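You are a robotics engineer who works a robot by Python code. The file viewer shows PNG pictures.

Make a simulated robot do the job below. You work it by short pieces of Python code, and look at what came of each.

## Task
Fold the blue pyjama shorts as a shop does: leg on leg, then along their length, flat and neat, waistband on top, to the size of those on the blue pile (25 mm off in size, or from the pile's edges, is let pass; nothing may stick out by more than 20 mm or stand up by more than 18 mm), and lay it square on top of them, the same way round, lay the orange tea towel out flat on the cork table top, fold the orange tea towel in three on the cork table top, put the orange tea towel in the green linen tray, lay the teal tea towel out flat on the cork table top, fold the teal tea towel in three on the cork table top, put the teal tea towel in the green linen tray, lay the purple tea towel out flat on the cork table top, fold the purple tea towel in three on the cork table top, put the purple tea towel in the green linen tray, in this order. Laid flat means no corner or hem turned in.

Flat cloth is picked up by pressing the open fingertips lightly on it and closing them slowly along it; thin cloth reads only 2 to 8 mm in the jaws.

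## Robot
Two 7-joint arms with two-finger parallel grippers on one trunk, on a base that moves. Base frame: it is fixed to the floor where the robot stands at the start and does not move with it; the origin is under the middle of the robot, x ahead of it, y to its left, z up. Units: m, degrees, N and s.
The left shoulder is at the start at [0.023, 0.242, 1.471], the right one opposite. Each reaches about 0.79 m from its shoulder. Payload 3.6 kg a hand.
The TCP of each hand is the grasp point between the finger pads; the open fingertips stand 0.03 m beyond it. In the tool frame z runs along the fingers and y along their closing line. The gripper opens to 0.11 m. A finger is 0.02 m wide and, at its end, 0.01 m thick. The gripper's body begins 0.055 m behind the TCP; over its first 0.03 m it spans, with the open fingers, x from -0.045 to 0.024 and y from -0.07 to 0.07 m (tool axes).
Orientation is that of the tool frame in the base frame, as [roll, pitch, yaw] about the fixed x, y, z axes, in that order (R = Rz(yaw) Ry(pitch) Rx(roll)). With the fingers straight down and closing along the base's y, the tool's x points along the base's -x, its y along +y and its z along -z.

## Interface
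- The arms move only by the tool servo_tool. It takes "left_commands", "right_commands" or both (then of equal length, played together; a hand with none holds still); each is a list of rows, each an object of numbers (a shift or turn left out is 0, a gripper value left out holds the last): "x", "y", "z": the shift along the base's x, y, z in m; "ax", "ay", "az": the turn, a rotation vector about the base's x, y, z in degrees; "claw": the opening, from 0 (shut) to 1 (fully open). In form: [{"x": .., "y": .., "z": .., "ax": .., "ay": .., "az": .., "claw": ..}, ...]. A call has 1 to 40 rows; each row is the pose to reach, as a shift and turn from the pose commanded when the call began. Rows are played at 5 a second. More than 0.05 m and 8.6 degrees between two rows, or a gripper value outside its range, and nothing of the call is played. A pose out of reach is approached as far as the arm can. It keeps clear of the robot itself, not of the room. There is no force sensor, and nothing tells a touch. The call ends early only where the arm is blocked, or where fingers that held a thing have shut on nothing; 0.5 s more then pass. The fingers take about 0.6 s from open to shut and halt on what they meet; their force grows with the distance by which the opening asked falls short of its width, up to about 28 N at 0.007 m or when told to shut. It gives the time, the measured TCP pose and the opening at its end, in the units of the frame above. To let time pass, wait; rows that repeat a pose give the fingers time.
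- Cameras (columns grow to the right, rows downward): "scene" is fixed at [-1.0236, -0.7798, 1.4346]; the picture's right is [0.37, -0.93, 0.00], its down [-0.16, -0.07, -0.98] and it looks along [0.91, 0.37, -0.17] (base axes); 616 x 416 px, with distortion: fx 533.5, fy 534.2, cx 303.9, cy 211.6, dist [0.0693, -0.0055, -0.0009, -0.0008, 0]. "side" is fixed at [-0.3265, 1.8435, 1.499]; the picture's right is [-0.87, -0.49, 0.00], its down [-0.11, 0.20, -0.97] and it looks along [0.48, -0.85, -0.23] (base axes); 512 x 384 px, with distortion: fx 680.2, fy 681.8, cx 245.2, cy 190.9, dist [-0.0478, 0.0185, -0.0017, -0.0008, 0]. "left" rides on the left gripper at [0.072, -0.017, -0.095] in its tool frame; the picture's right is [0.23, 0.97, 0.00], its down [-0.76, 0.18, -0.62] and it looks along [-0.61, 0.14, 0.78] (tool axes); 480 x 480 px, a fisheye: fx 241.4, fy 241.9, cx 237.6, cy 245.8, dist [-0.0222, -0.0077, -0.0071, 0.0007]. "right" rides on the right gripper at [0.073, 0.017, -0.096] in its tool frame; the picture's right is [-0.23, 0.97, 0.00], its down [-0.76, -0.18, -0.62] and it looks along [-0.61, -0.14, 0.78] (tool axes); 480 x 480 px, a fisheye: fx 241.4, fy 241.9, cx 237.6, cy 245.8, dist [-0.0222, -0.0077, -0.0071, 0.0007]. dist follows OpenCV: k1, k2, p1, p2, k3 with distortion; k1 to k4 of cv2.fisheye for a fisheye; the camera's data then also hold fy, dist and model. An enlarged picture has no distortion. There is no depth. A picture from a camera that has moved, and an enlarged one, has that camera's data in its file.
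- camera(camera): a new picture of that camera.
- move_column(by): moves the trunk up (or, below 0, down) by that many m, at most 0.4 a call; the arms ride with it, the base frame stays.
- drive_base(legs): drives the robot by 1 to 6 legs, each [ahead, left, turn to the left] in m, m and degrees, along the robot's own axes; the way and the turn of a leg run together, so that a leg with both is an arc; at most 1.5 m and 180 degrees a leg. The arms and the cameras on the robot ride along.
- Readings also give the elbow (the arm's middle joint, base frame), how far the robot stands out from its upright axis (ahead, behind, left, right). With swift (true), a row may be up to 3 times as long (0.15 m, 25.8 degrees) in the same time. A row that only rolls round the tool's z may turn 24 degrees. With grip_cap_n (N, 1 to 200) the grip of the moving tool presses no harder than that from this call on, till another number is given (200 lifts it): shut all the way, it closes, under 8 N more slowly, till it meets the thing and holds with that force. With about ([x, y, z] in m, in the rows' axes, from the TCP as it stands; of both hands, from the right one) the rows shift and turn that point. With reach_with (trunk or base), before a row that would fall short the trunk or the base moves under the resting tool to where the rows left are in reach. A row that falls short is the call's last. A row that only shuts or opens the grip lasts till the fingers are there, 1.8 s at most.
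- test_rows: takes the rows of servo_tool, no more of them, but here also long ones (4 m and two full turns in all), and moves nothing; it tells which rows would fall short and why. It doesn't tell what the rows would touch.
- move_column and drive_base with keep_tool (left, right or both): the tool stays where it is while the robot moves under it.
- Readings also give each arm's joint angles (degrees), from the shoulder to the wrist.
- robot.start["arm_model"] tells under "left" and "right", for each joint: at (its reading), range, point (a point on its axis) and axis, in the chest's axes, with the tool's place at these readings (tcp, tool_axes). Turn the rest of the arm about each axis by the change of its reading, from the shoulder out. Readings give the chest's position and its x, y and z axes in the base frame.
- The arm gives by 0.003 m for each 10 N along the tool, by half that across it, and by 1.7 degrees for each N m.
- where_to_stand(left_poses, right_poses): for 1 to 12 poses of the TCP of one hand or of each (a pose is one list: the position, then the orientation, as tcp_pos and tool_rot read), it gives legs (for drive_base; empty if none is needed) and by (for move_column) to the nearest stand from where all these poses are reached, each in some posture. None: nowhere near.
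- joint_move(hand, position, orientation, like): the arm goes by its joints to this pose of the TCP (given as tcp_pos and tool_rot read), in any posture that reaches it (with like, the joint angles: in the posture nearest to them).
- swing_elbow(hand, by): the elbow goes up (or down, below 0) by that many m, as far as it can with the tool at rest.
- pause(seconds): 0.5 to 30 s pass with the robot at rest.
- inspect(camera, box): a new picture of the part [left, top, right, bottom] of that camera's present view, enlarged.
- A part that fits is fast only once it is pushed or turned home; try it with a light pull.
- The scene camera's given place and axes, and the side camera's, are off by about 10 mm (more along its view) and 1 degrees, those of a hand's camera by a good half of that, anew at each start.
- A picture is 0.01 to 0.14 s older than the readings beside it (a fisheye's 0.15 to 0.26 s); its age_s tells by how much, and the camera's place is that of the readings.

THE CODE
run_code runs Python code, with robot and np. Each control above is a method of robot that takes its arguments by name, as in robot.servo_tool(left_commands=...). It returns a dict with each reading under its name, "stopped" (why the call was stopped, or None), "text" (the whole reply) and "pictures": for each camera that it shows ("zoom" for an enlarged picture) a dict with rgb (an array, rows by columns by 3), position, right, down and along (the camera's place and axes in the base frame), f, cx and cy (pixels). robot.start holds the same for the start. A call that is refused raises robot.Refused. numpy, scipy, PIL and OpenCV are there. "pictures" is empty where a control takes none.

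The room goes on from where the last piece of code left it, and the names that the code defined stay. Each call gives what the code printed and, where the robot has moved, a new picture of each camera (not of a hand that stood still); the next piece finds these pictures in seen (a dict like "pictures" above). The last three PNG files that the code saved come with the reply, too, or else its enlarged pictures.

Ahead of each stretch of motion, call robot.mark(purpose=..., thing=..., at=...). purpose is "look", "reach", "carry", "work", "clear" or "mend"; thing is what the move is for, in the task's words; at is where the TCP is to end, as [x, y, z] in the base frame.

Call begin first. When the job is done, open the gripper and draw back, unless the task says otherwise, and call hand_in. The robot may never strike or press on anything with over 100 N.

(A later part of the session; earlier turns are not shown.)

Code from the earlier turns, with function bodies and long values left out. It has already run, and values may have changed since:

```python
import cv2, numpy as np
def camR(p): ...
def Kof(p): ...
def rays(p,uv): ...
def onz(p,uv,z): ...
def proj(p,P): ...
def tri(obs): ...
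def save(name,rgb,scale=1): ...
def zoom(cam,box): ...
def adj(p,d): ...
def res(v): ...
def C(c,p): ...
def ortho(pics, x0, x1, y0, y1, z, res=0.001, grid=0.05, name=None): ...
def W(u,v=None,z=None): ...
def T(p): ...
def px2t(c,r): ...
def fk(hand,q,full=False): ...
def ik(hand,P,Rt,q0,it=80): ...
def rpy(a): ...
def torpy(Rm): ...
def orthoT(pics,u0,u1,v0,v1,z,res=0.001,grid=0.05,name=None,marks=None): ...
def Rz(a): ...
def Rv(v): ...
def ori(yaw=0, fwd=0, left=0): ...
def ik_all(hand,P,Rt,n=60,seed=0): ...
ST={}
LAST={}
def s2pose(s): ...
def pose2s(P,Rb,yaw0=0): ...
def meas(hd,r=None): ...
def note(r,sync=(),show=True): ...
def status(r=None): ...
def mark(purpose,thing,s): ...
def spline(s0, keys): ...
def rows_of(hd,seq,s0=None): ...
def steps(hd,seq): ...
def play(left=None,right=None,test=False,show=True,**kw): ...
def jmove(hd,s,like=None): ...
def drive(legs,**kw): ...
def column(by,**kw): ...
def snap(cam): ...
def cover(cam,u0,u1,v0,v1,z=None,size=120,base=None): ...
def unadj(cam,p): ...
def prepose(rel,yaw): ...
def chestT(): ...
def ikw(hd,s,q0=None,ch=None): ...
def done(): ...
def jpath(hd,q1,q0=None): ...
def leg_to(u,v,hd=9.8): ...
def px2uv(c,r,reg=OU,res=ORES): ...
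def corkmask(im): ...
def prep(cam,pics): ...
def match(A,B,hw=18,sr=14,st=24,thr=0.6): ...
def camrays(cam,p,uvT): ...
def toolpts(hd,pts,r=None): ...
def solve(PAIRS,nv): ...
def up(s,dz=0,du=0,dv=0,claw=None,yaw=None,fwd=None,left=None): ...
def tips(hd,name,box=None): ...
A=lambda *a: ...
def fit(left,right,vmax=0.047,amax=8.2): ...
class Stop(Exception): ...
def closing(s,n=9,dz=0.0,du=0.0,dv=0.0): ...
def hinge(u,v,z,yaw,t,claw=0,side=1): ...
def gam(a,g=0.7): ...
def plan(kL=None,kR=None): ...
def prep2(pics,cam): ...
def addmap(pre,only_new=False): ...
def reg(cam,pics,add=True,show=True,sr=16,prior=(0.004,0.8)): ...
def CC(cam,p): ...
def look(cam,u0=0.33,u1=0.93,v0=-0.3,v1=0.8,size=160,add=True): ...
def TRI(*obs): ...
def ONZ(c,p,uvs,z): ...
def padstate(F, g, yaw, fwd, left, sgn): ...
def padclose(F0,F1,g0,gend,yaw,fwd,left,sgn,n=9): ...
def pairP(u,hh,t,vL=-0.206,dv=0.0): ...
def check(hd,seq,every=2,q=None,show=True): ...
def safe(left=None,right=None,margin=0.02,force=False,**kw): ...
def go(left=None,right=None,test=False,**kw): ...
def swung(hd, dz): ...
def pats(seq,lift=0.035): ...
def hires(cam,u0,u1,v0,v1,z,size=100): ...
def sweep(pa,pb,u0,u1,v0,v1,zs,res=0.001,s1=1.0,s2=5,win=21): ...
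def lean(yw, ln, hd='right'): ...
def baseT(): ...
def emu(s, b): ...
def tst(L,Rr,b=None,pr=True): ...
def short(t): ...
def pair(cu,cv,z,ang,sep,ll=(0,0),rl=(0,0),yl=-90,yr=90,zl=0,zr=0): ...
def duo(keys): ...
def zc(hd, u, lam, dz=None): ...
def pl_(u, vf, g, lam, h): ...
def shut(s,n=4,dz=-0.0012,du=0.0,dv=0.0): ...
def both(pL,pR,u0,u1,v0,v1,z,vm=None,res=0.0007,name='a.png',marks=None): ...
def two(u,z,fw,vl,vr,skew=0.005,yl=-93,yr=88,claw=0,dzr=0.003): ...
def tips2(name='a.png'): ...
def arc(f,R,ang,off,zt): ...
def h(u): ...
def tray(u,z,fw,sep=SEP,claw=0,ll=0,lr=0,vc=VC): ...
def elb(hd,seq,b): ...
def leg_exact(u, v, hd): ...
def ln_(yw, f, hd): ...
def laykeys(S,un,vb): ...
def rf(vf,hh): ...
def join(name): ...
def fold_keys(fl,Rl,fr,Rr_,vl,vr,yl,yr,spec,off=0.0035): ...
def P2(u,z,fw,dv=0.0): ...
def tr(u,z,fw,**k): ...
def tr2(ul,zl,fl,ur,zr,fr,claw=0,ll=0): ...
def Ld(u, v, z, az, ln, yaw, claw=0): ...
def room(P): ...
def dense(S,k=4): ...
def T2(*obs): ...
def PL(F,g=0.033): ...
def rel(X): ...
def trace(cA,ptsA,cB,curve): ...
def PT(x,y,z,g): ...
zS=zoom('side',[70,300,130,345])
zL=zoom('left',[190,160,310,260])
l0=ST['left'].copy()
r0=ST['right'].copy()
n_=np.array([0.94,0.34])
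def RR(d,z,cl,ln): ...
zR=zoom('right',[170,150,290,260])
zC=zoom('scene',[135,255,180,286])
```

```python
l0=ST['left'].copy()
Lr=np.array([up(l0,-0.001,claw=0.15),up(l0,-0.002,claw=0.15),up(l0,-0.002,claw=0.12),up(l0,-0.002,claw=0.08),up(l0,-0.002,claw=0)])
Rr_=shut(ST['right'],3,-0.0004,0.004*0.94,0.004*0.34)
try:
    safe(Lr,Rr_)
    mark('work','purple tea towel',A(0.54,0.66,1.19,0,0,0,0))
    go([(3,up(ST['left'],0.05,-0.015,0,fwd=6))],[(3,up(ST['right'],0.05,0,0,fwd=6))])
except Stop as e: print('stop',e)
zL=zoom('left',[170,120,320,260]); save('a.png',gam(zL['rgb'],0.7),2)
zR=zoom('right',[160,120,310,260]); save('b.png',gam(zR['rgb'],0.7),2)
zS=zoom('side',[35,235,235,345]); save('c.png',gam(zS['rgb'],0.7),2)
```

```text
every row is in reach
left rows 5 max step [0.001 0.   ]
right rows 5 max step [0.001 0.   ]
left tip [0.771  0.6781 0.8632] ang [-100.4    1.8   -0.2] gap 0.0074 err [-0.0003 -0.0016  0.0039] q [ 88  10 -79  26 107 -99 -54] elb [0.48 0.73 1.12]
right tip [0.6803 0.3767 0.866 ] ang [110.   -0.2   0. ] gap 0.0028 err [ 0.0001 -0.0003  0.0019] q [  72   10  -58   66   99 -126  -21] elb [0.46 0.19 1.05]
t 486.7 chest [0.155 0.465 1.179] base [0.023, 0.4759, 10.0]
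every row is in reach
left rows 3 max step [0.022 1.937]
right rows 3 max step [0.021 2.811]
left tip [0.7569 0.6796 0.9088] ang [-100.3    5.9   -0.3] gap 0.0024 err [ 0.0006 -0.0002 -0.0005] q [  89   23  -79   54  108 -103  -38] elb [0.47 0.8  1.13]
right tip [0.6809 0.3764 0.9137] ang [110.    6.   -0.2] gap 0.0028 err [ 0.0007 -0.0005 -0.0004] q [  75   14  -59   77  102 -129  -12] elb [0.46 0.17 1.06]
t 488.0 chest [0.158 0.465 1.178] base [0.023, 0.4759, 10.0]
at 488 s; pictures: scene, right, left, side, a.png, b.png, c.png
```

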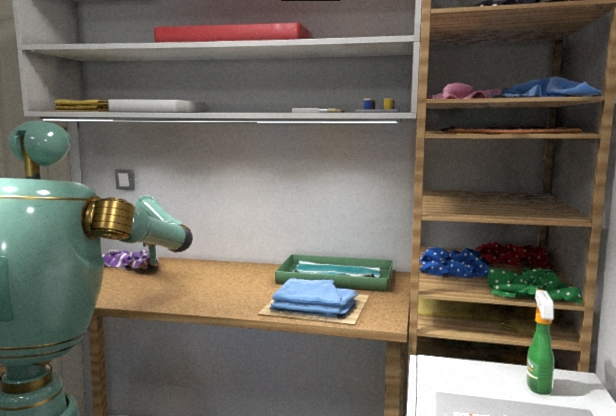

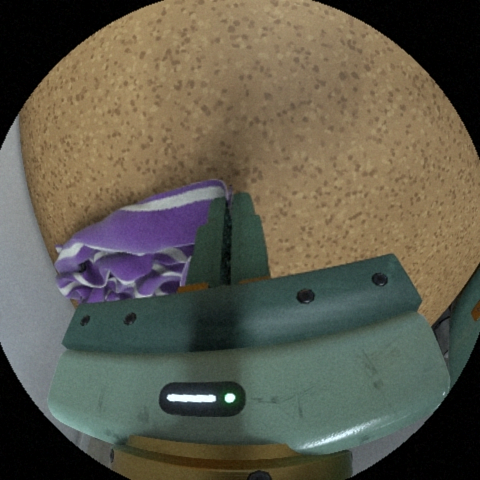

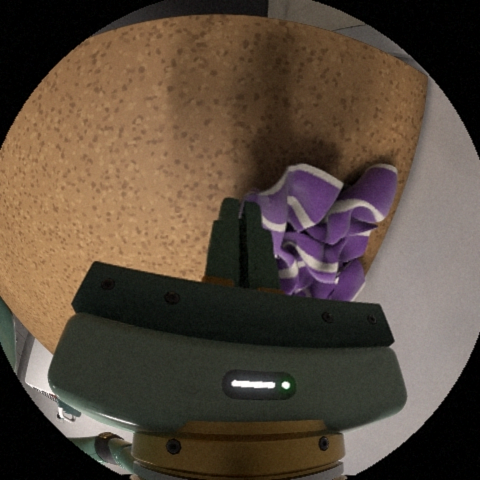

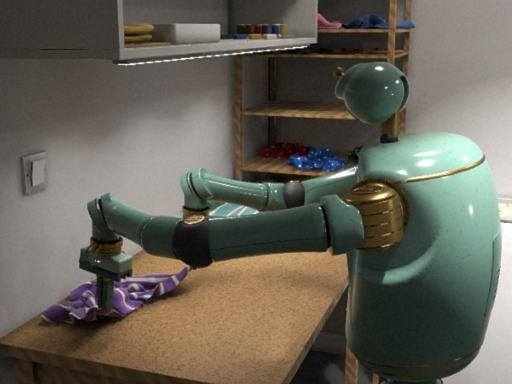

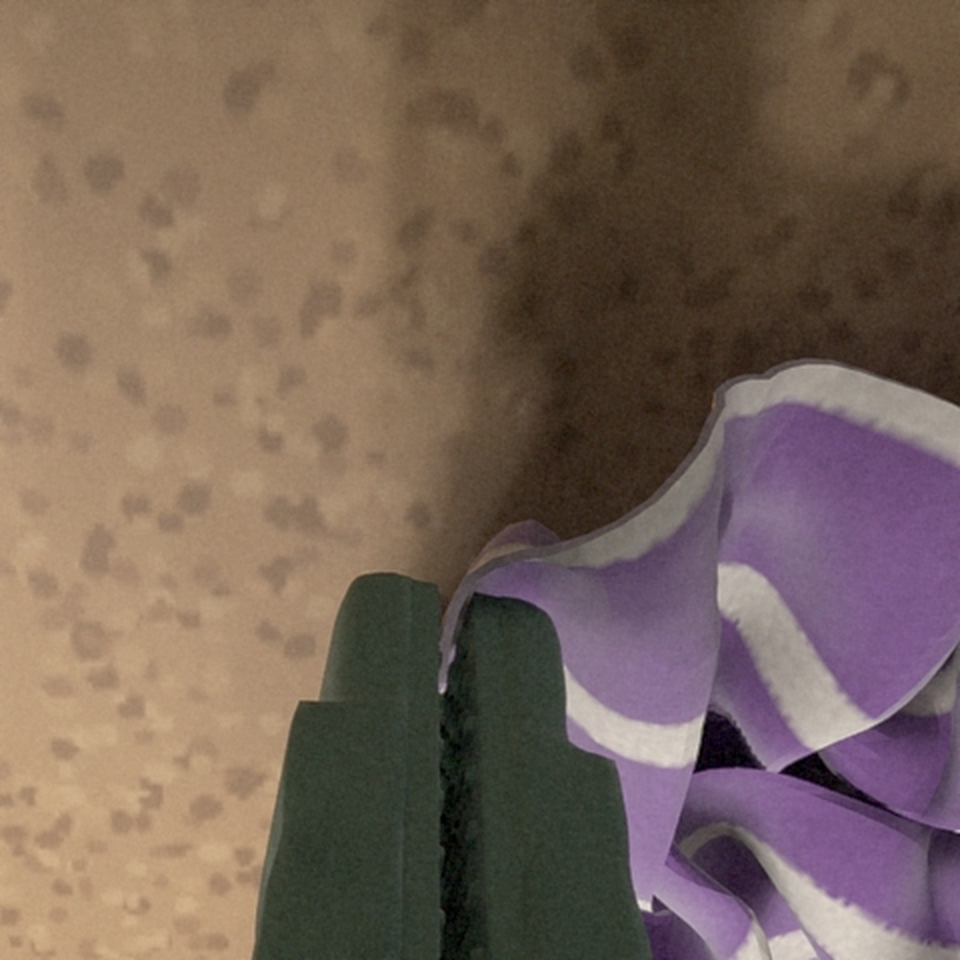

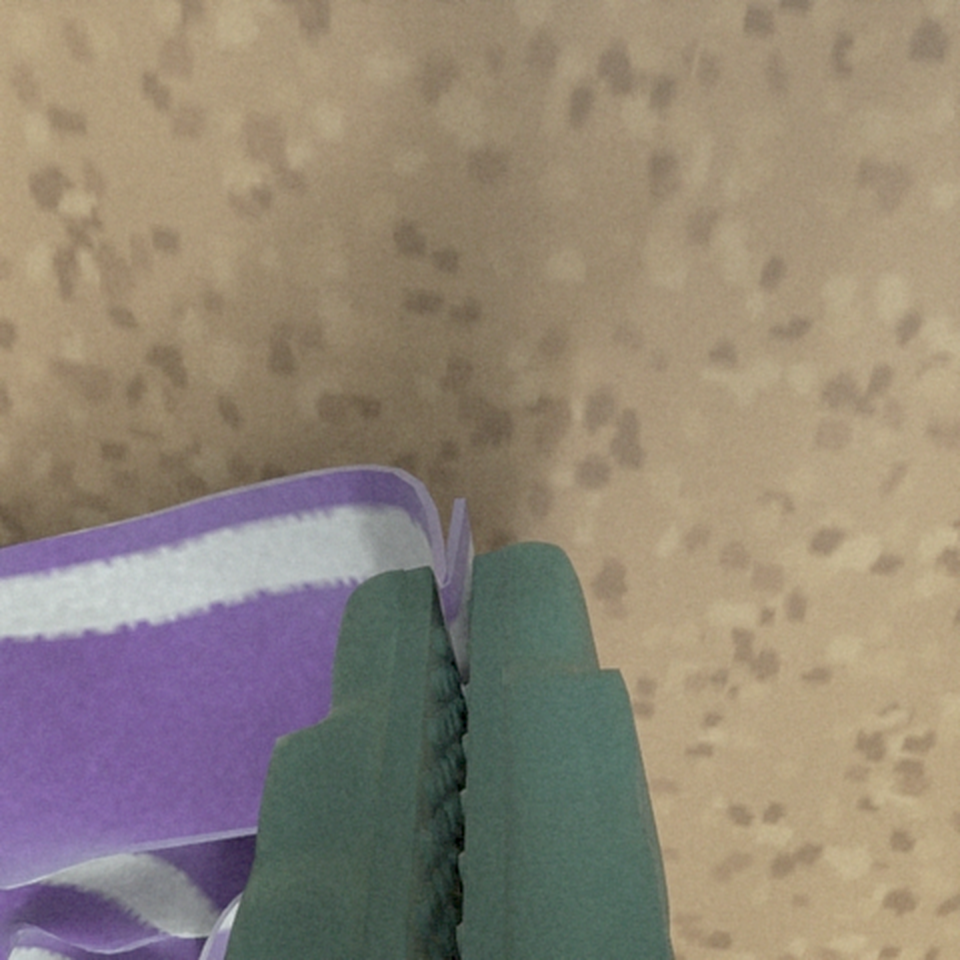

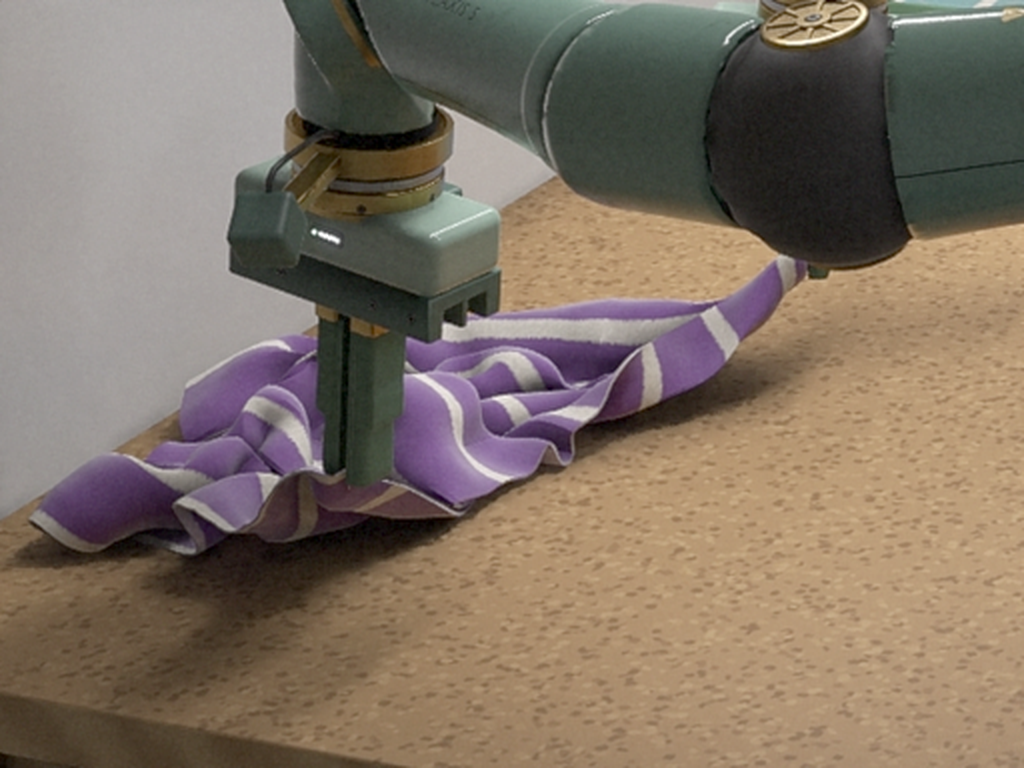

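```python
vb=0.465
K=[(6,pair(0.69,0.50,1.06,-6,0.37,(20,0),(20,0))),(7,pair(0.598,vb-0.01,1.19,0,0.44,(28,0),(28,0)))]
mark('work','purple tea towel',K[-1][1][0])
go(*duo(K))
zS=zoom('side',[80,130,320,345]); save('a.png',gam(zS['rgb'],0.7),2)
zC=zoom('scene',[60,150,220,300]); save('b.png',gam(zC['rgb'],0.7),2)
```

```text
left ik err 0.0001 {'arm-cab': (0.047, 10), 'arm-strip': (0.044, 8)}
every row is in reach
left rows 13 max step [0.031 2.832]
right rows 13 max step [0.03  6.396]
left tip [0.5978 0.6751 1.1883] ang [-90.1  27.9   0. ] gap 0.0024 err [-0.0002  0.0001 -0.0017] q [ 125   48  -82  113  132 -119   15] elb [0.38 0.92 1.28]
right tip [0.5982 0.2353 1.1892] ang [90.  28.  -0.2] gap 0.0026 err [ 0.0002  0.0003 -0.0008] q [ 110   48  -62  113  138 -138   24] elb [0.4  0.01 1.23]
t 491.2 chest [0.157 0.465 1.179] base [0.023, 0.4759, 10.0]
at 492 s; pictures: scene, right, left, side, a.png, b.png
```

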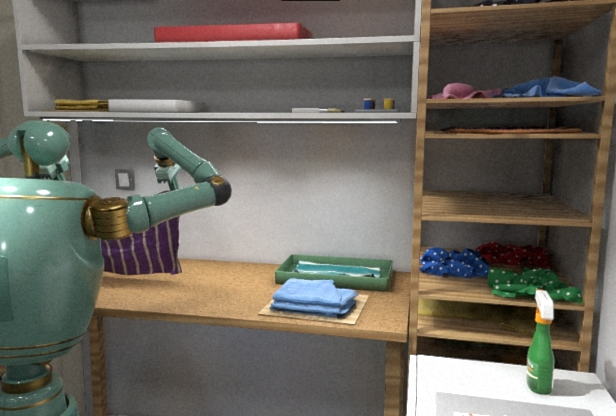

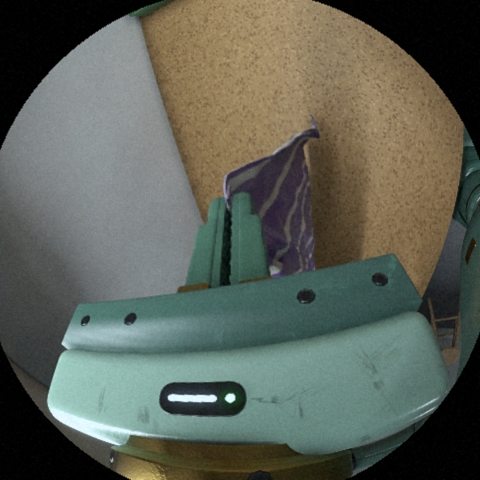

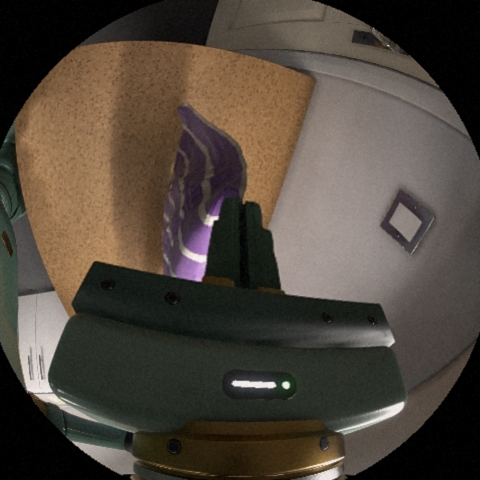

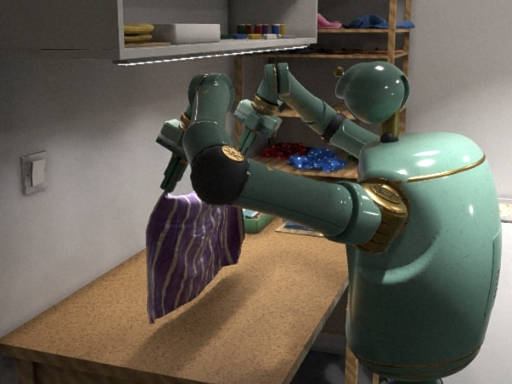

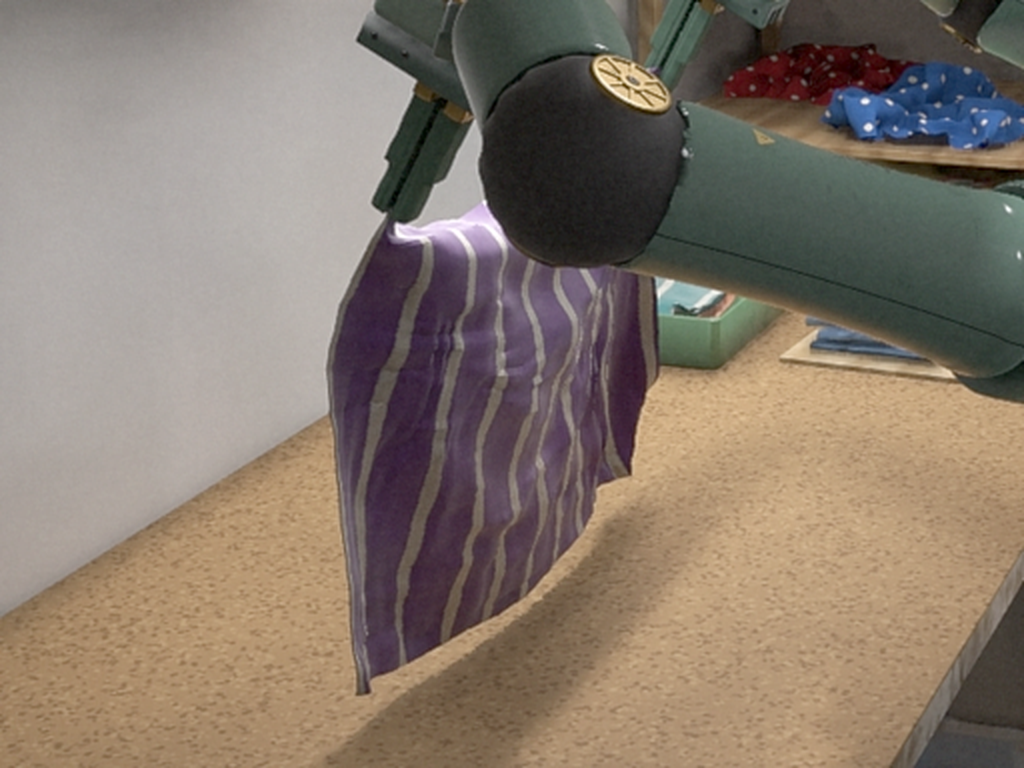

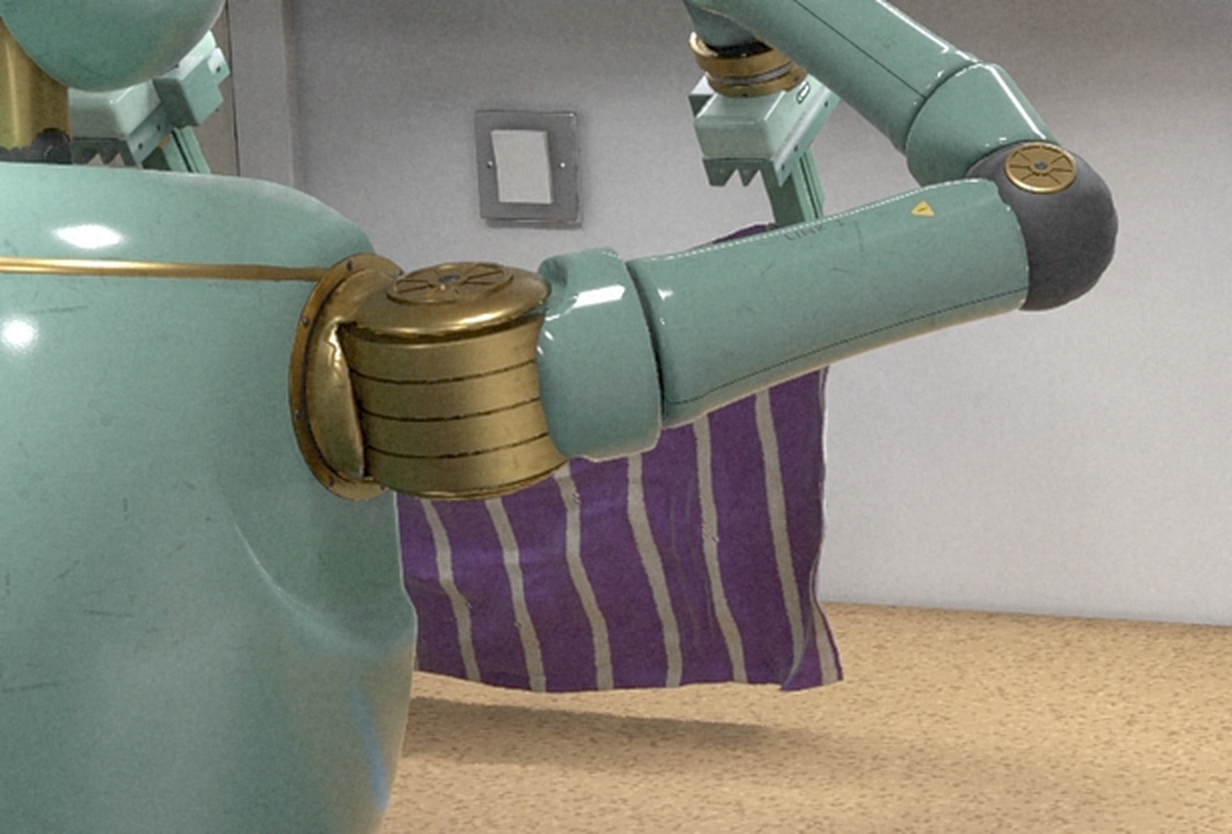

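```python
S=0.472; cu=0.592
def plan(bu,hd_,vb,v0=0.215,v1=0.10,farend=8):
    b=(bu,vb,hd_)
    ks=[pair(0.52,vb+v0+0.045,1.19,65,0.455,(12,0),(28,32)),
        pair(cu,vb+v0,1.185,89,S-0.004,(8,-10),(22,55)),
        pair(cu,vb+v0-0.025,1.125,89,S-0.002,(4,-6),(20,46)),
        pair(cu,vb+v1+0.035,1.04,89,S,(0,0),(15,32)),
        pair(cu,vb+v1,0.955,89,S,(-3,5),(12,20)),
        pair(cu+0.003,vb+v1-0.02,0.878,89,S,(-3,8),(farend,12))]
    return b,ks
for bu,hd_ in((0.06,40),(0.07,35),(0.06,45),(0.05,45)):
    b,ks=plan(bu,hd_,0.30)
    t=tst([k[0] for k in ks],[k[1] for k in ks],b,pr=False); print(bu,hd_,t[:420]); print()
```

```text
0.06 40 every row is in reach

0.07 35 left hand would fall short: row 6 (row 6: the arm would meet the robot's body; short by 0.055 m and 3.0 degrees; another posture of the arm reaches the last pose; with reach_with the robot looks for a place from which the rows are in reach)

0.06 45 every row is in reach

0.05 45 every row is in reach
at 495 s; pictures: scene, side
```

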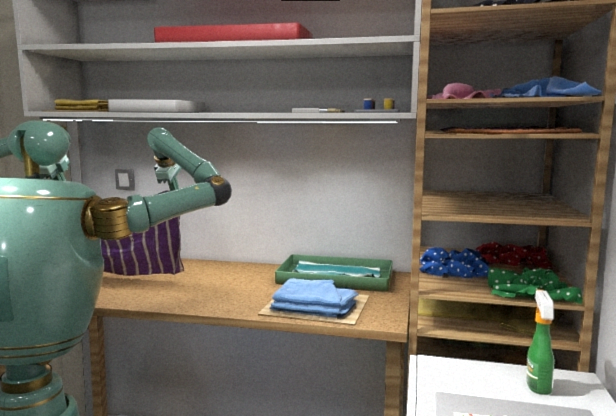

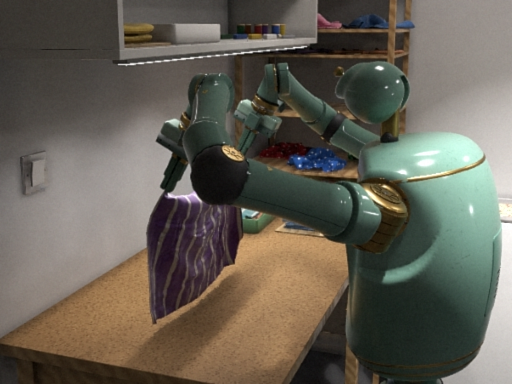

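```python
def plan(bu,hd_,vb,v0=0.44,ln=16,lr=18):
    b=(bu,vb,hd_)
    ks=[pair(0.505,vb+v0-0.045,1.19,66,0.455,(14,8),(24,40)),
        pair(cu,vb+v0,1.18,89,S-0.004,(10,4),(25,58)),
        pair(cu,vb+v0-0.06,1.135,89,S-0.002,(6,6),(22,52)),
        pair(cu,vb+v0-0.165,1.04,89,S,(2,10),(18,38)),
        pair(cu,vb+v0-0.255,0.955,89,S,(-1,13),(12,26)),
        pair(cu,vb+v0-0.305,0.895,89,S,(-3,ln),(8,lr+2)),
        pair(cu,vb+v0-0.335,0.876,89,S,(-3,ln),(6,lr),zr=0.005)]
    return b,ks
def check_b(hd,keys,b,s0):
    # clearance of a path for a stand b, by moving the room instead of the robot
    global room
    c=baseT(); a=np.radians(b[2]-c[2]); R2=np.array([[np.cos(a),-np.sin(a)],[np.sin(a),np.cos(a)]]); r0=room
    def rm(P):
        P=np.atleast_2d(P).copy(); P[:,:2]=np.array(b[:2])+(P[:,:2]-c[:2])@R2.T; return r0(P)
    room=rm
    try: m=check(hd,spline(s0,[(6,emu(k,b)) for k in keys]))
    finally: room=r0
    return m
for args in((0.055,45,0.15,0.44,16,18),(0.055,45,0.15,0.44,24,24),(0.055,48,0.15,0.46,20,20)):
    b,ks=plan(*args)
    t=tst([k[0] for k in ks],[k[1] for k in ks],b,pr=False); print(args,t[:420])
    print(check_b('left',[k[0] for k in ks],b,ST['left']),np.round(check.q),check_b('right',[k[1] for k in ks],b,ST['right']),np.round(check.q))
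```

```text
(0.055, 45, 0.15, 0.44, 16, 18) right hand would fall short: row 2 (row 2: the arm is stretched; short by 0.01 m and 1.0 degrees; another posture of the arm reaches the last pose; with reach_with the robot looks for a place from which the rows are in reach)
left ik err 0.0154 {}
right ik err 1.3004 {'hand-wall': (0.034, 41), 'arm-cab': (-0.06, 20), 'arm-strip': (-0.037, 20), 'arm-table': (-0.25, 36)}
0.076 [  85.  -22.  -98.   87.  121. -130.  113.] -0.25 [ 169.  146.  146.    3.  105.  -75. -171.]
(0.055, 45, 0.15, 0.44, 24, 24) left hand would fall short: row 7 (row 7: joint 2 at its end (1 is at the shoulder); short by 0.031 m and 0.0 degrees; no clear posture reaches the last pose from here; it does with the base -0.071 m ahead and -0.071 to the left; it does with the tool turned by [-12.0, 9.0, 1.0] degrees about the base axes; with reach_with the robot looks for a place from which the rows are in reach)
right hand would fall short: row 
left ik err 0.0486 {}
right ik err 1.299 {'hand-wall': (0.034, 40), 'arm-cab': (-0.06, 20), 'arm-strip': (-0.037, 20), 'arm-table': (-0.249, 36)}
0.063 [  75.  -22.  -95.   84.  132. -160.  134.] -0.249 [ 169.  146.  146.    3.  105.  -76. -171.]
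(0.055, 48, 0.15, 0.46, 20, 20) left hand would fall short: row 7 (row 7: joint 2 at its end (1 is at the shoulder); short by 0.01 m and 0.0 degrees; the last pose is in reach with the trunk moved by 0.05 m; with reach_with the robot looks for a place from which the rows are in reach)
right hand would fall short: row 2 (row 2: the arm is stretched; short by 0.01 m and 1.0 degrees; another posture of the arm reaches the last pose; with reach_with th
left ik err 0.0276 {}
right ik err 1.3228 {'hand-wall': (0.034, 41), 'arm-cab': (-0.06, 20), 'arm-strip': (-0.06, 22), 'arm-table': (-0.249, 41)}
0.069 [  79.  -22.  -95.   85.  122. -145.  118.] -0.249 [ 169.  146.  146.    3.  105.  -76. -171.]
at 495 s; pictures: scene, side
```

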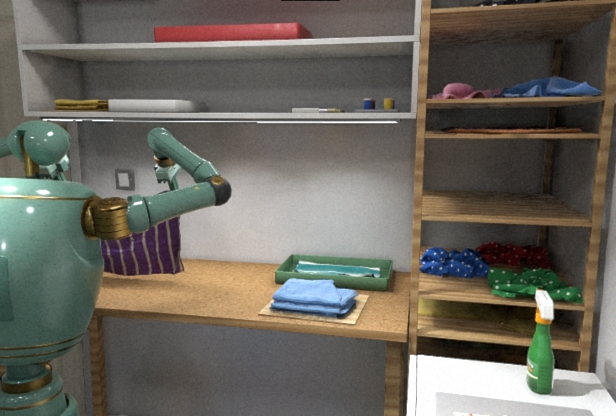

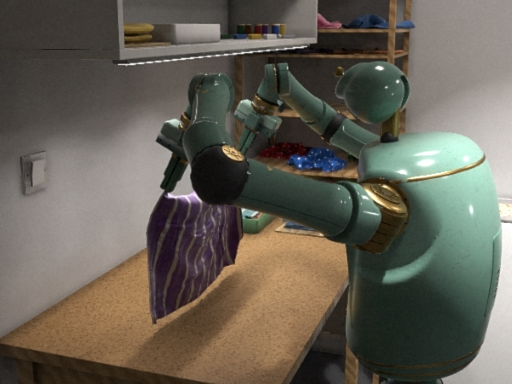

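```python
def qpath(hd,keys,b,s0,n=4):
    q=np.array(LAST[hd+'_joint angles'],float); c,Rc=chestT(); Q=[]; E=[]; PT_=[]
    cb=baseT(); a=np.radians(b[2]-cb[2]); R2=np.array([[np.cos(a),-np.sin(a)],[np.sin(a),np.cos(a)]])
    for s in spline(s0,[(n,emu(k,b)) for k in keys]):
        P,Rb=s2pose(s); q,e,pts=ik(hd,Rc.T@(P-c),Rc.T@Rb,q,60); Q.append(q.copy()); E.append(e)
        pts=T(c+pts@Rc.T); pts[:,:2]=np.array(b[:2])+(pts[:,:2]-cb[:2])@R2.T; PT_.append(pts)
    return np.array(Q),np.array(E),np.array(PT_)
def plan(bu,hd_,vb,v1,f0,f1,ln=10,lr=18):
    b=(bu,vb,hd_); v0=v1+0.335
    ks=[pair(0.505,vb+v0-0.05,1.19,66,0.455,(14,8),(f0-2,40)),
        pair(cu,vb+v0,1.18,89,S-0.004,(10,4),(f0,58)),
        pair(cu,vb+v0-0.06,1.135,89,S-0.002,(6,4),(f0-3,52)),
        pair(cu,vb+v0-0.165,1.04,89,S,(2,6),(f0*0.55+f1*0.45,38)),
        pair(cu,vb+v0-0.255,0.955,89,S,(-1,8),(f0*0.25+f1*0.75,27)),
        pair(cu,vb+v0-0.305,0.895,89,S,(-3,ln),(f1+2,lr+2)),
        pair(cu,vb+v0-0.335,0.876,89,S,(-3,ln),(f1,lr),zr=0.005)]
    return b,ks
for args in((0.055,45,0.15,0.12,31,9),(0.055,42,0.15,0.13,34,11),(0.07,45,0.15,0.14,31,8),(0.07,42,0.15,0.15,34,10)):
    b,ks=plan(*args); print(args,tst([k[0] for k in ks],[k[1] for k in ks],b,pr=False)[:200])
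    for hd,i in(('left',0),('right',1)):
        Q,E,P_=qpath(hd,[k[i] for k in ks],b,ST[hd]); print(' ',hd,'err',E.max().round(4),'qmin',Q.min(0).round(),'qmax',Q.max(0).round(),'clear',round(check_b(hd,[k[i] for k in ks],b,ST[hd]),3))
```

```text
(0.055, 45, 0.15, 0.12, 31, 9) right hand would fall short: row 2 (row 2: the arm is stretched; short by 0.006 m and 1.0 degrees; another posture of the arm reaches the last pose; with reach_with the robot looks for a place from wh
  left err 0.0011 qmin [ 106.  -22. -112.   81.  123. -119.   16.] qmax [130.  47. -83. 109. 148. -87.  93.] clear 0.085
right ik err 0.0034 {'hand-wall': (0.041, 41), 'arm-cab': (0.03, 4), 'arm-strip': (0.022, 4)}
  right err 1.3251 qmin [  -8.  -16.  -55.    3.   54. -137. -171.] qmax [169. 146. 146. 110. 129. -20.  14.] clear 0.022
(0.055, 42, 0.15, 0.13, 34, 11) right hand would fall short: row 2, 3 (row 2: the arm is stretched; short by 0.022 m and 3.0 degrees; another posture of the arm reaches the last pose; with reach_with the robot looks for a place from
  left err 0.0002 qmin [ 109.  -19. -113.   83.  123. -120.   17.] qmax [130.  47. -83. 109. 148. -88.  93.] clear 0.085
right ik err 1.1304 {'hand-wall': (0.045, 41), 'arm-cab': (-0.06, 32), 'arm-strip': (-0.06, 34), 'arm-wall': (0.023, 41), 'arm-table': (-0.149, 36)}
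  right err 1.2263 qmin [ -65.  -22.  -62.    3.   59. -137. -171.] qmax [169. 146.  83. 109. 162. -33.  14.] clear -0.149
(0.07, 45, 0.15, 0.14, 31, 8) right hand would fall short: row 2 (row 2: the arm is stretched; short by 0.009 m and 1.0 degrees; another posture of the arm reaches the last pose; with reach_with the robot looks for a place from wh
  left err 0.0002 qmin [ 110.  -19. -113.   81.  122. -119.   16.] qmax [129.  47. -83. 109. 148. -87.  92.] clear 0.085
right ik err 1.3654 {'hand-wall': (0.039, 41), 'arm-cab': (-0.06, 20), 'arm-strip': (-0.06, 22), 'arm-table': (-0.25, 38)}
  right err 1.3272 qmin [  28.   -7.  -56.    3.   56. -137. -171.] qmax [169. 146. 146. 109. 129. -19.  15.] clear -0.25
(0.07, 42, 0.15, 0.15, 34, 10) right hand would fall short: row 2, 3 (row 2: the arm is stretched; short by 0.025 m and 4.0 degrees; another posture of the arm reaches the last pose; with reach_with the robot looks for a place from
  left err 0.0002 qmin [ 109.  -14. -113.   84.  121. -121.   16.] qmax [130.  49. -83. 109. 148. -88.  94.] clear 0.085
right ik err 1.1829 {'hand-wall': (0.043, 41), 'arm-cab': (-0.06, 34), 'arm-strip': (-0.06, 34), 'arm-table': (-0.22, 41)}
  right err 1.2115 qmin [  86.  -22.  -69.    3.   58. -138. -171.] qmax [169. 146.  86. 109. 157. -32.  15.] clear -0.22
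at 495 s; pictures: scene, side
```

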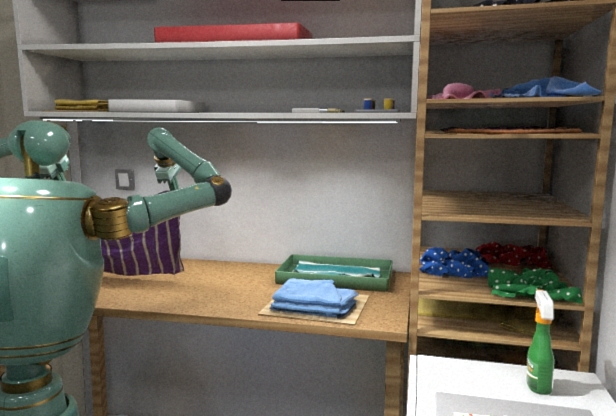

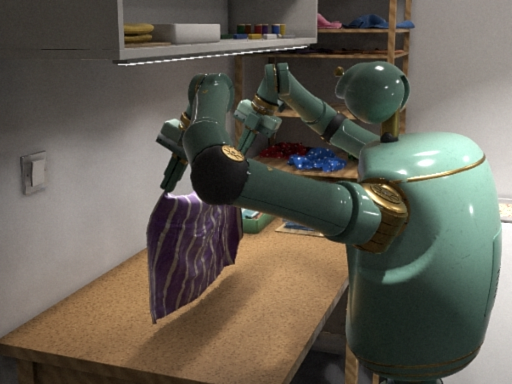

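```python
def plan(bu,hd_,vb,v1,f0,f1,ln=10,lr=18):
    b=(bu,vb,hd_); v0=v1+0.335
    ks=[pair(0.475,vb+v0-0.07,1.19,63,0.455,(14,10),(f0-4,44)),
        pair(cu,vb+v0,1.18,89,S-0.004,(10,4),(f0,58)),
        pair(cu,vb+v0-0.06,1.135,89,S-0.002,(6,4),(f0-4,53)),
        pair(cu,vb+v0-0.165,1.04,89,S,(2,6),(f0*0.55+f1*0.45,41)),
        pair(cu,vb+v0-0.255,0.955,89,S,(-1,8),(f0*0.25+f1*0.75,29)),
        pair(cu,vb+v0-0.305,0.895,89,S,(-3,ln),(f1+2,lr+3)),
        pair(cu,vb+v0-0.335,0.876,89,S,(-3,ln),(f1,lr),zr=0.005)]
    return b,ks
for args in((0.06,45,0.15,0.13,42,9),(0.07,46,0.15,0.14,42,8),(0.075,47,0.15,0.145,40,6)):
    b,ks=plan(*args); print(args,tst([k[0] for k in ks],[k[1] for k in ks],b,pr=False)[:200])
    for hd,i in(('left',0),('right',1)):
        Q,E,P_=qpath(hd,[k[i] for k in ks],b,ST[hd]); print(' ',hd,'err',E.max().round(4),'qmin',Q.min(0).round(),'qmax',Q.max(0).round(),'clear',round(check_b(hd,[k[i] for k in ks],b,ST[hd]),3),'elbow',Q[3::4,3].round())
def arcpath(lg):
    c=baseT()
    for f in np.linspace(0.2,1,5):
        th=np.radians(lg[2]*f); V=np.array([[np.sin(th),-(1-np.cos(th))],[1-np.cos(th),np.sin(th)]])/th if abs(th)>1e-6 else np.eye(2)
        d=V@np.array(lg[:2])*f; a=np.radians(c[2]); R2=np.array([[np.cos(a),-np.sin(a)],[np.sin(a),np.cos(a)]]); p=c[:2]+R2@d
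        R3=np.array([[np.cos(th),-np.sin(th)],[np.sin(th),np.cos(th)]])
        print(round(f,1),np.round(p,3),[np.round(p+R3@(ST[k][:2]-c[:2]),3) for k in('left','right')])
arcpath(leg_exact(0.07,0.15,46))
```

```text
(0.06, 45, 0.15, 0.13, 42, 9) every row is in reach
  left err 0.0002 qmin [ 110.  -21. -113.   80.  124. -120.   17.] qmax [130.  47. -83. 110. 148. -87.  91.] clear 0.085 elbow [100.  80.  90. 103. 102.  97.  94.]
right ik err 0.0002 {'hand-wall': (0.041, 41)}
  right err 0.0002 qmin [  65.   11.  -56.   31.   51. -137. -111.] qmax [103.  48. -34. 115. 127. -43.  18.] clear 0.041 elbow [107.  31.  54.  67.  67.  61.  60.]
(0.07, 46, 0.15, 0.14, 42, 8) every row is in reach
  left err 0.0002 qmin [ 110.  -20. -113.   80.  122. -120.   16.] qmax [129.  47. -83. 110. 148. -87.  91.] clear 0.085 elbow [ 99.  80.  90. 104. 104.  99.  96.]
right ik err 0.0002 {'hand-wall': (0.039, 41)}
  right err 0.0002 qmin [  64.   12.  -56.   36.   50. -137. -105.] qmax [104.  49. -36. 115. 128. -45.  18.] clear 0.039 elbow [108.  36.  57.  70.  69.  63.  62.]
(0.075, 47, 0.15, 0.145, 40, 6) every row is in reach
  left err 0.0002 qmin [ 110.  -20. -113.   79.  122. -120.   16.] qmax [129.  47. -83. 110. 148. -87.  91.] clear 0.085 elbow [ 98.  79.  90. 104. 105. 100.  97.]
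right ik err 0.0002 {'hand-wall': (0.034, 40), 'arm-cab': (0.049, 0)}
  right err 0.0002 qmin [  63.   13.  -56.   37.   51. -137. -105.] qmax [104.  49. -35. 115. 128. -48.  19.] clear 0.034 elbow [108.  37.  57.  70.  69.  63.  62.]
0.2 [0.077 0.406] [array([0.531, 0.692]), array([0.601, 0.257])]
0.4 [0.06  0.343] [array([0.463, 0.698]), array([0.601, 0.28 ])]
0.6 [0.053 0.278] [array([0.394, 0.693]), array([0.597, 0.302])]
0.8 [0.056 0.214] [array([0.328, 0.677]), array([0.59 , 0.324])]
1.0 [0.07 0.15] [array([0.264, 0.651]), array([0.58 , 0.344])]
at 495 s; pictures: scene, side
```

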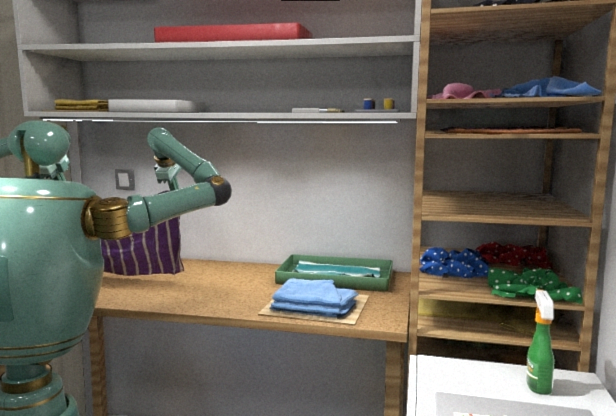

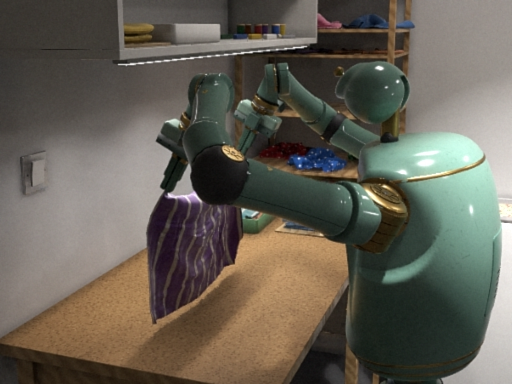

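```python
b,ks=plan(0.07,46,0.15,0.14,42,9)
mark('work','purple tea towel',ks[-1][0])
r=drive([leg_exact(*b)]); print(r['stopped'],baseT())
bb=baseT(); b,ks=plan(bb[0],bb[2],bb[1],0.14,42,9)
print(tst([k[0] for k in ks],[k[1] for k in ks],None,pr=False)[:200])
go(*duo([(6,ks[0]),(7,ks[1])]))
zS=zoom('side',[60,130,320,350]); save('a.png',gam(zS['rgb'],0.7),2)
```

```text
left tip [0.2645 0.6521 1.1889] ang [-44.   19.3  20.1] gap 0.0024 err [0. 0. 0.] q [ 125   48  -82  112  132 -119   15] elb [-0.06  0.66  1.28]
right tip [0.5819 0.3481 1.1889] ang [136.2  19.5  20.1] gap 0.0026 err [0. 0. 0.] q [ 110   48  -62  113  138 -138   24] elb [0.61 0.05 1.23]
t 497.4 chest [0.11  0.188 1.179] base [0.0437, 0.1594, 56.2]
None [ 0.0702  0.1496 46.4   ]
every row is in reach
every row is in reach
left rows 13 max step [0.018 4.787]
right rows 13 max step [0.039 6.653]
left tip [0.3576 0.629  1.1799] ang [-1.1 10.   3.9] gap 0.0024 err [-0.0005  0.0003 -0.0001] q [ 129   27  -95   81  148 -114   45] elb [0.04 0.63 1.32]
right tip [0.8265 0.6203 1.1795] ang [178.9  41.9  57.8] gap 0.0026 err [ 0.0005 -0.0002 -0.0005] q [  93   14  -46   39   52  -46 -102] elb [0.55 0.22 1.17]
t 501.3 chest [0.111 0.189 1.179] base [0.0434, 0.1598, 56.2]
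at 501 s; pictures: scene, right, left, side, a.png
```

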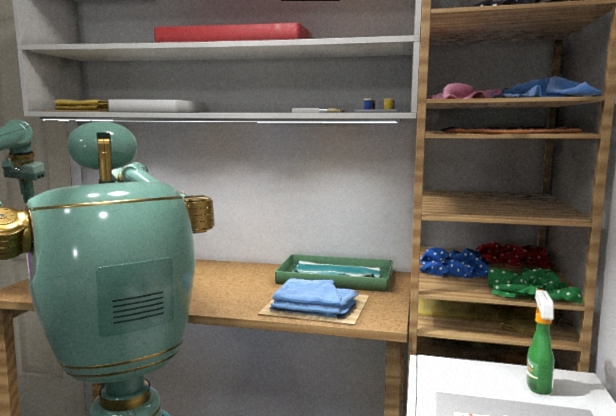

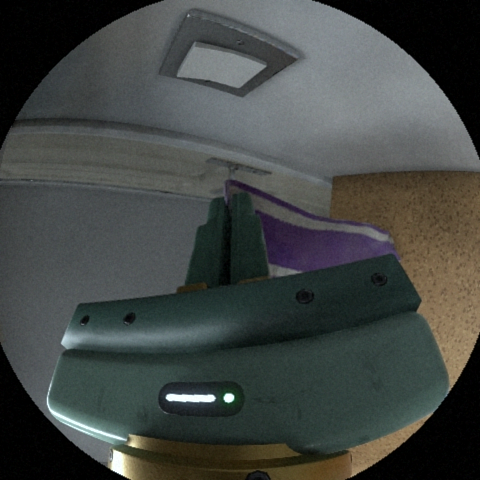

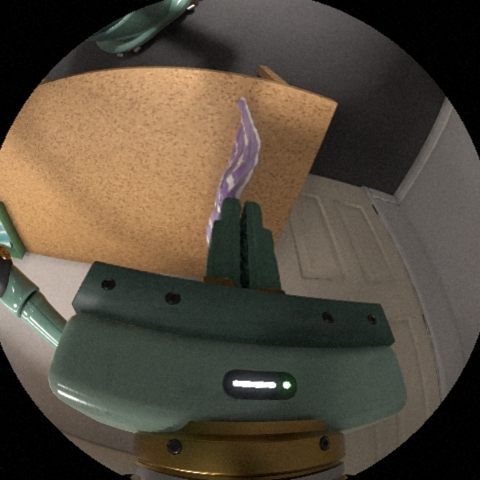

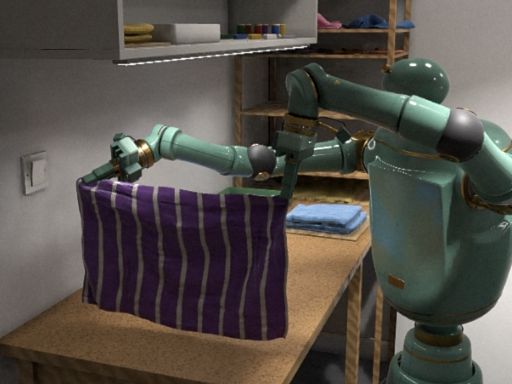

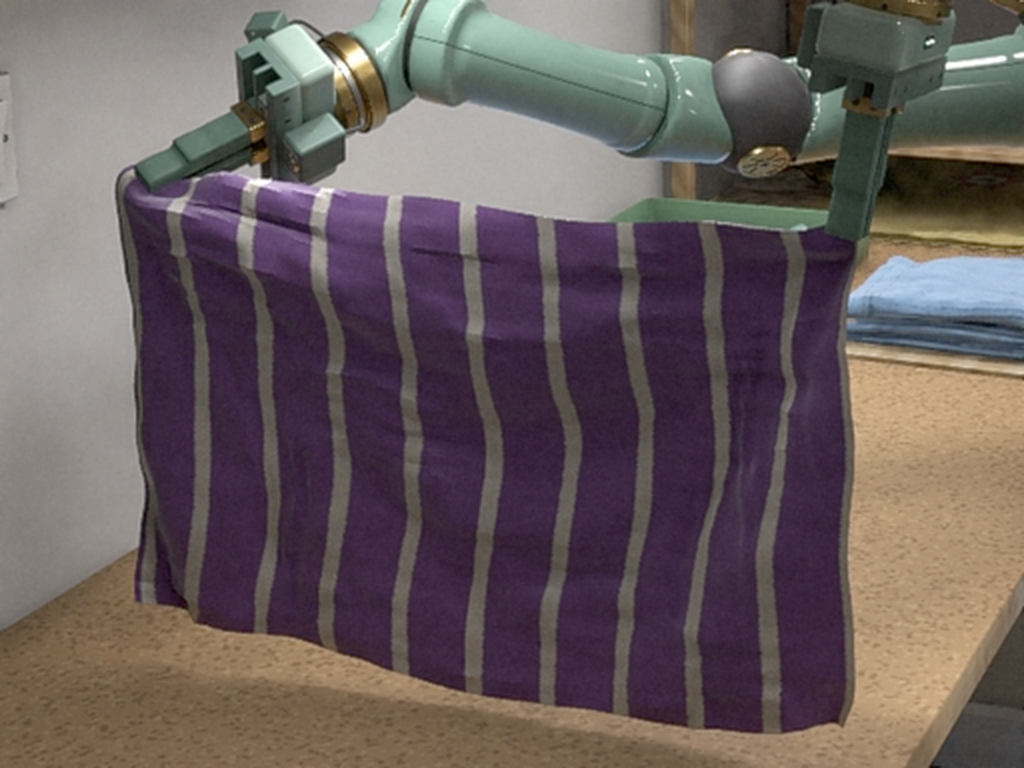

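```python
S=0.474; b,ks=plan(bb[0],bb[2],bb[1],0.14,42,9)
go(*duo([(3,ks[2]),(4,ks[3]),(4,ks[4]),(3,ks[5]),(3,ks[6])]))
zS=zoom('side',[60,200,320,350]); save('a.png',gam(zS['rgb'],0.8),2)
_=look('side',0.33,0.93,-0.05,0.25)
pS=hires('side',0.30,0.90,0.22,0.70,0.863,size=120)
orthoT(pS,0.30,0.90,0.22,0.70,0.863,res=0.0007,grid=0.05,name='b.png')
```

```text
right ik err 0.0001 {'hand-wall': (0.04, 16)}
every row is in reach
left rows 17 max step [0.038 1.506]
right rows 17 max step [0.036 4.452]
left tip [0.3545 0.293  0.8765] ang [-1.2 -2.8 10. ] gap 0.0024 err [-0.0005 -0.0007  0.0005] q [ 109  -20 -112   98  122  -89   93] elb [0.24 0.48 1.22]
right tip [0.8289 0.2853 0.8811] ang [178.8   9.1  18.3] gap 0.0026 err [-0.0001 -0.0002  0.0001] q [  64   52  -45   66   95  -90 -102] elb [0.59 0.01 1.07]
t 506.4 chest [0.111 0.188 1.18 ] base [0.0434, 0.1598, 56.2]
side reg: too few 0
at 506 s; pictures: scene, right, left, side, a.png, b.png
```

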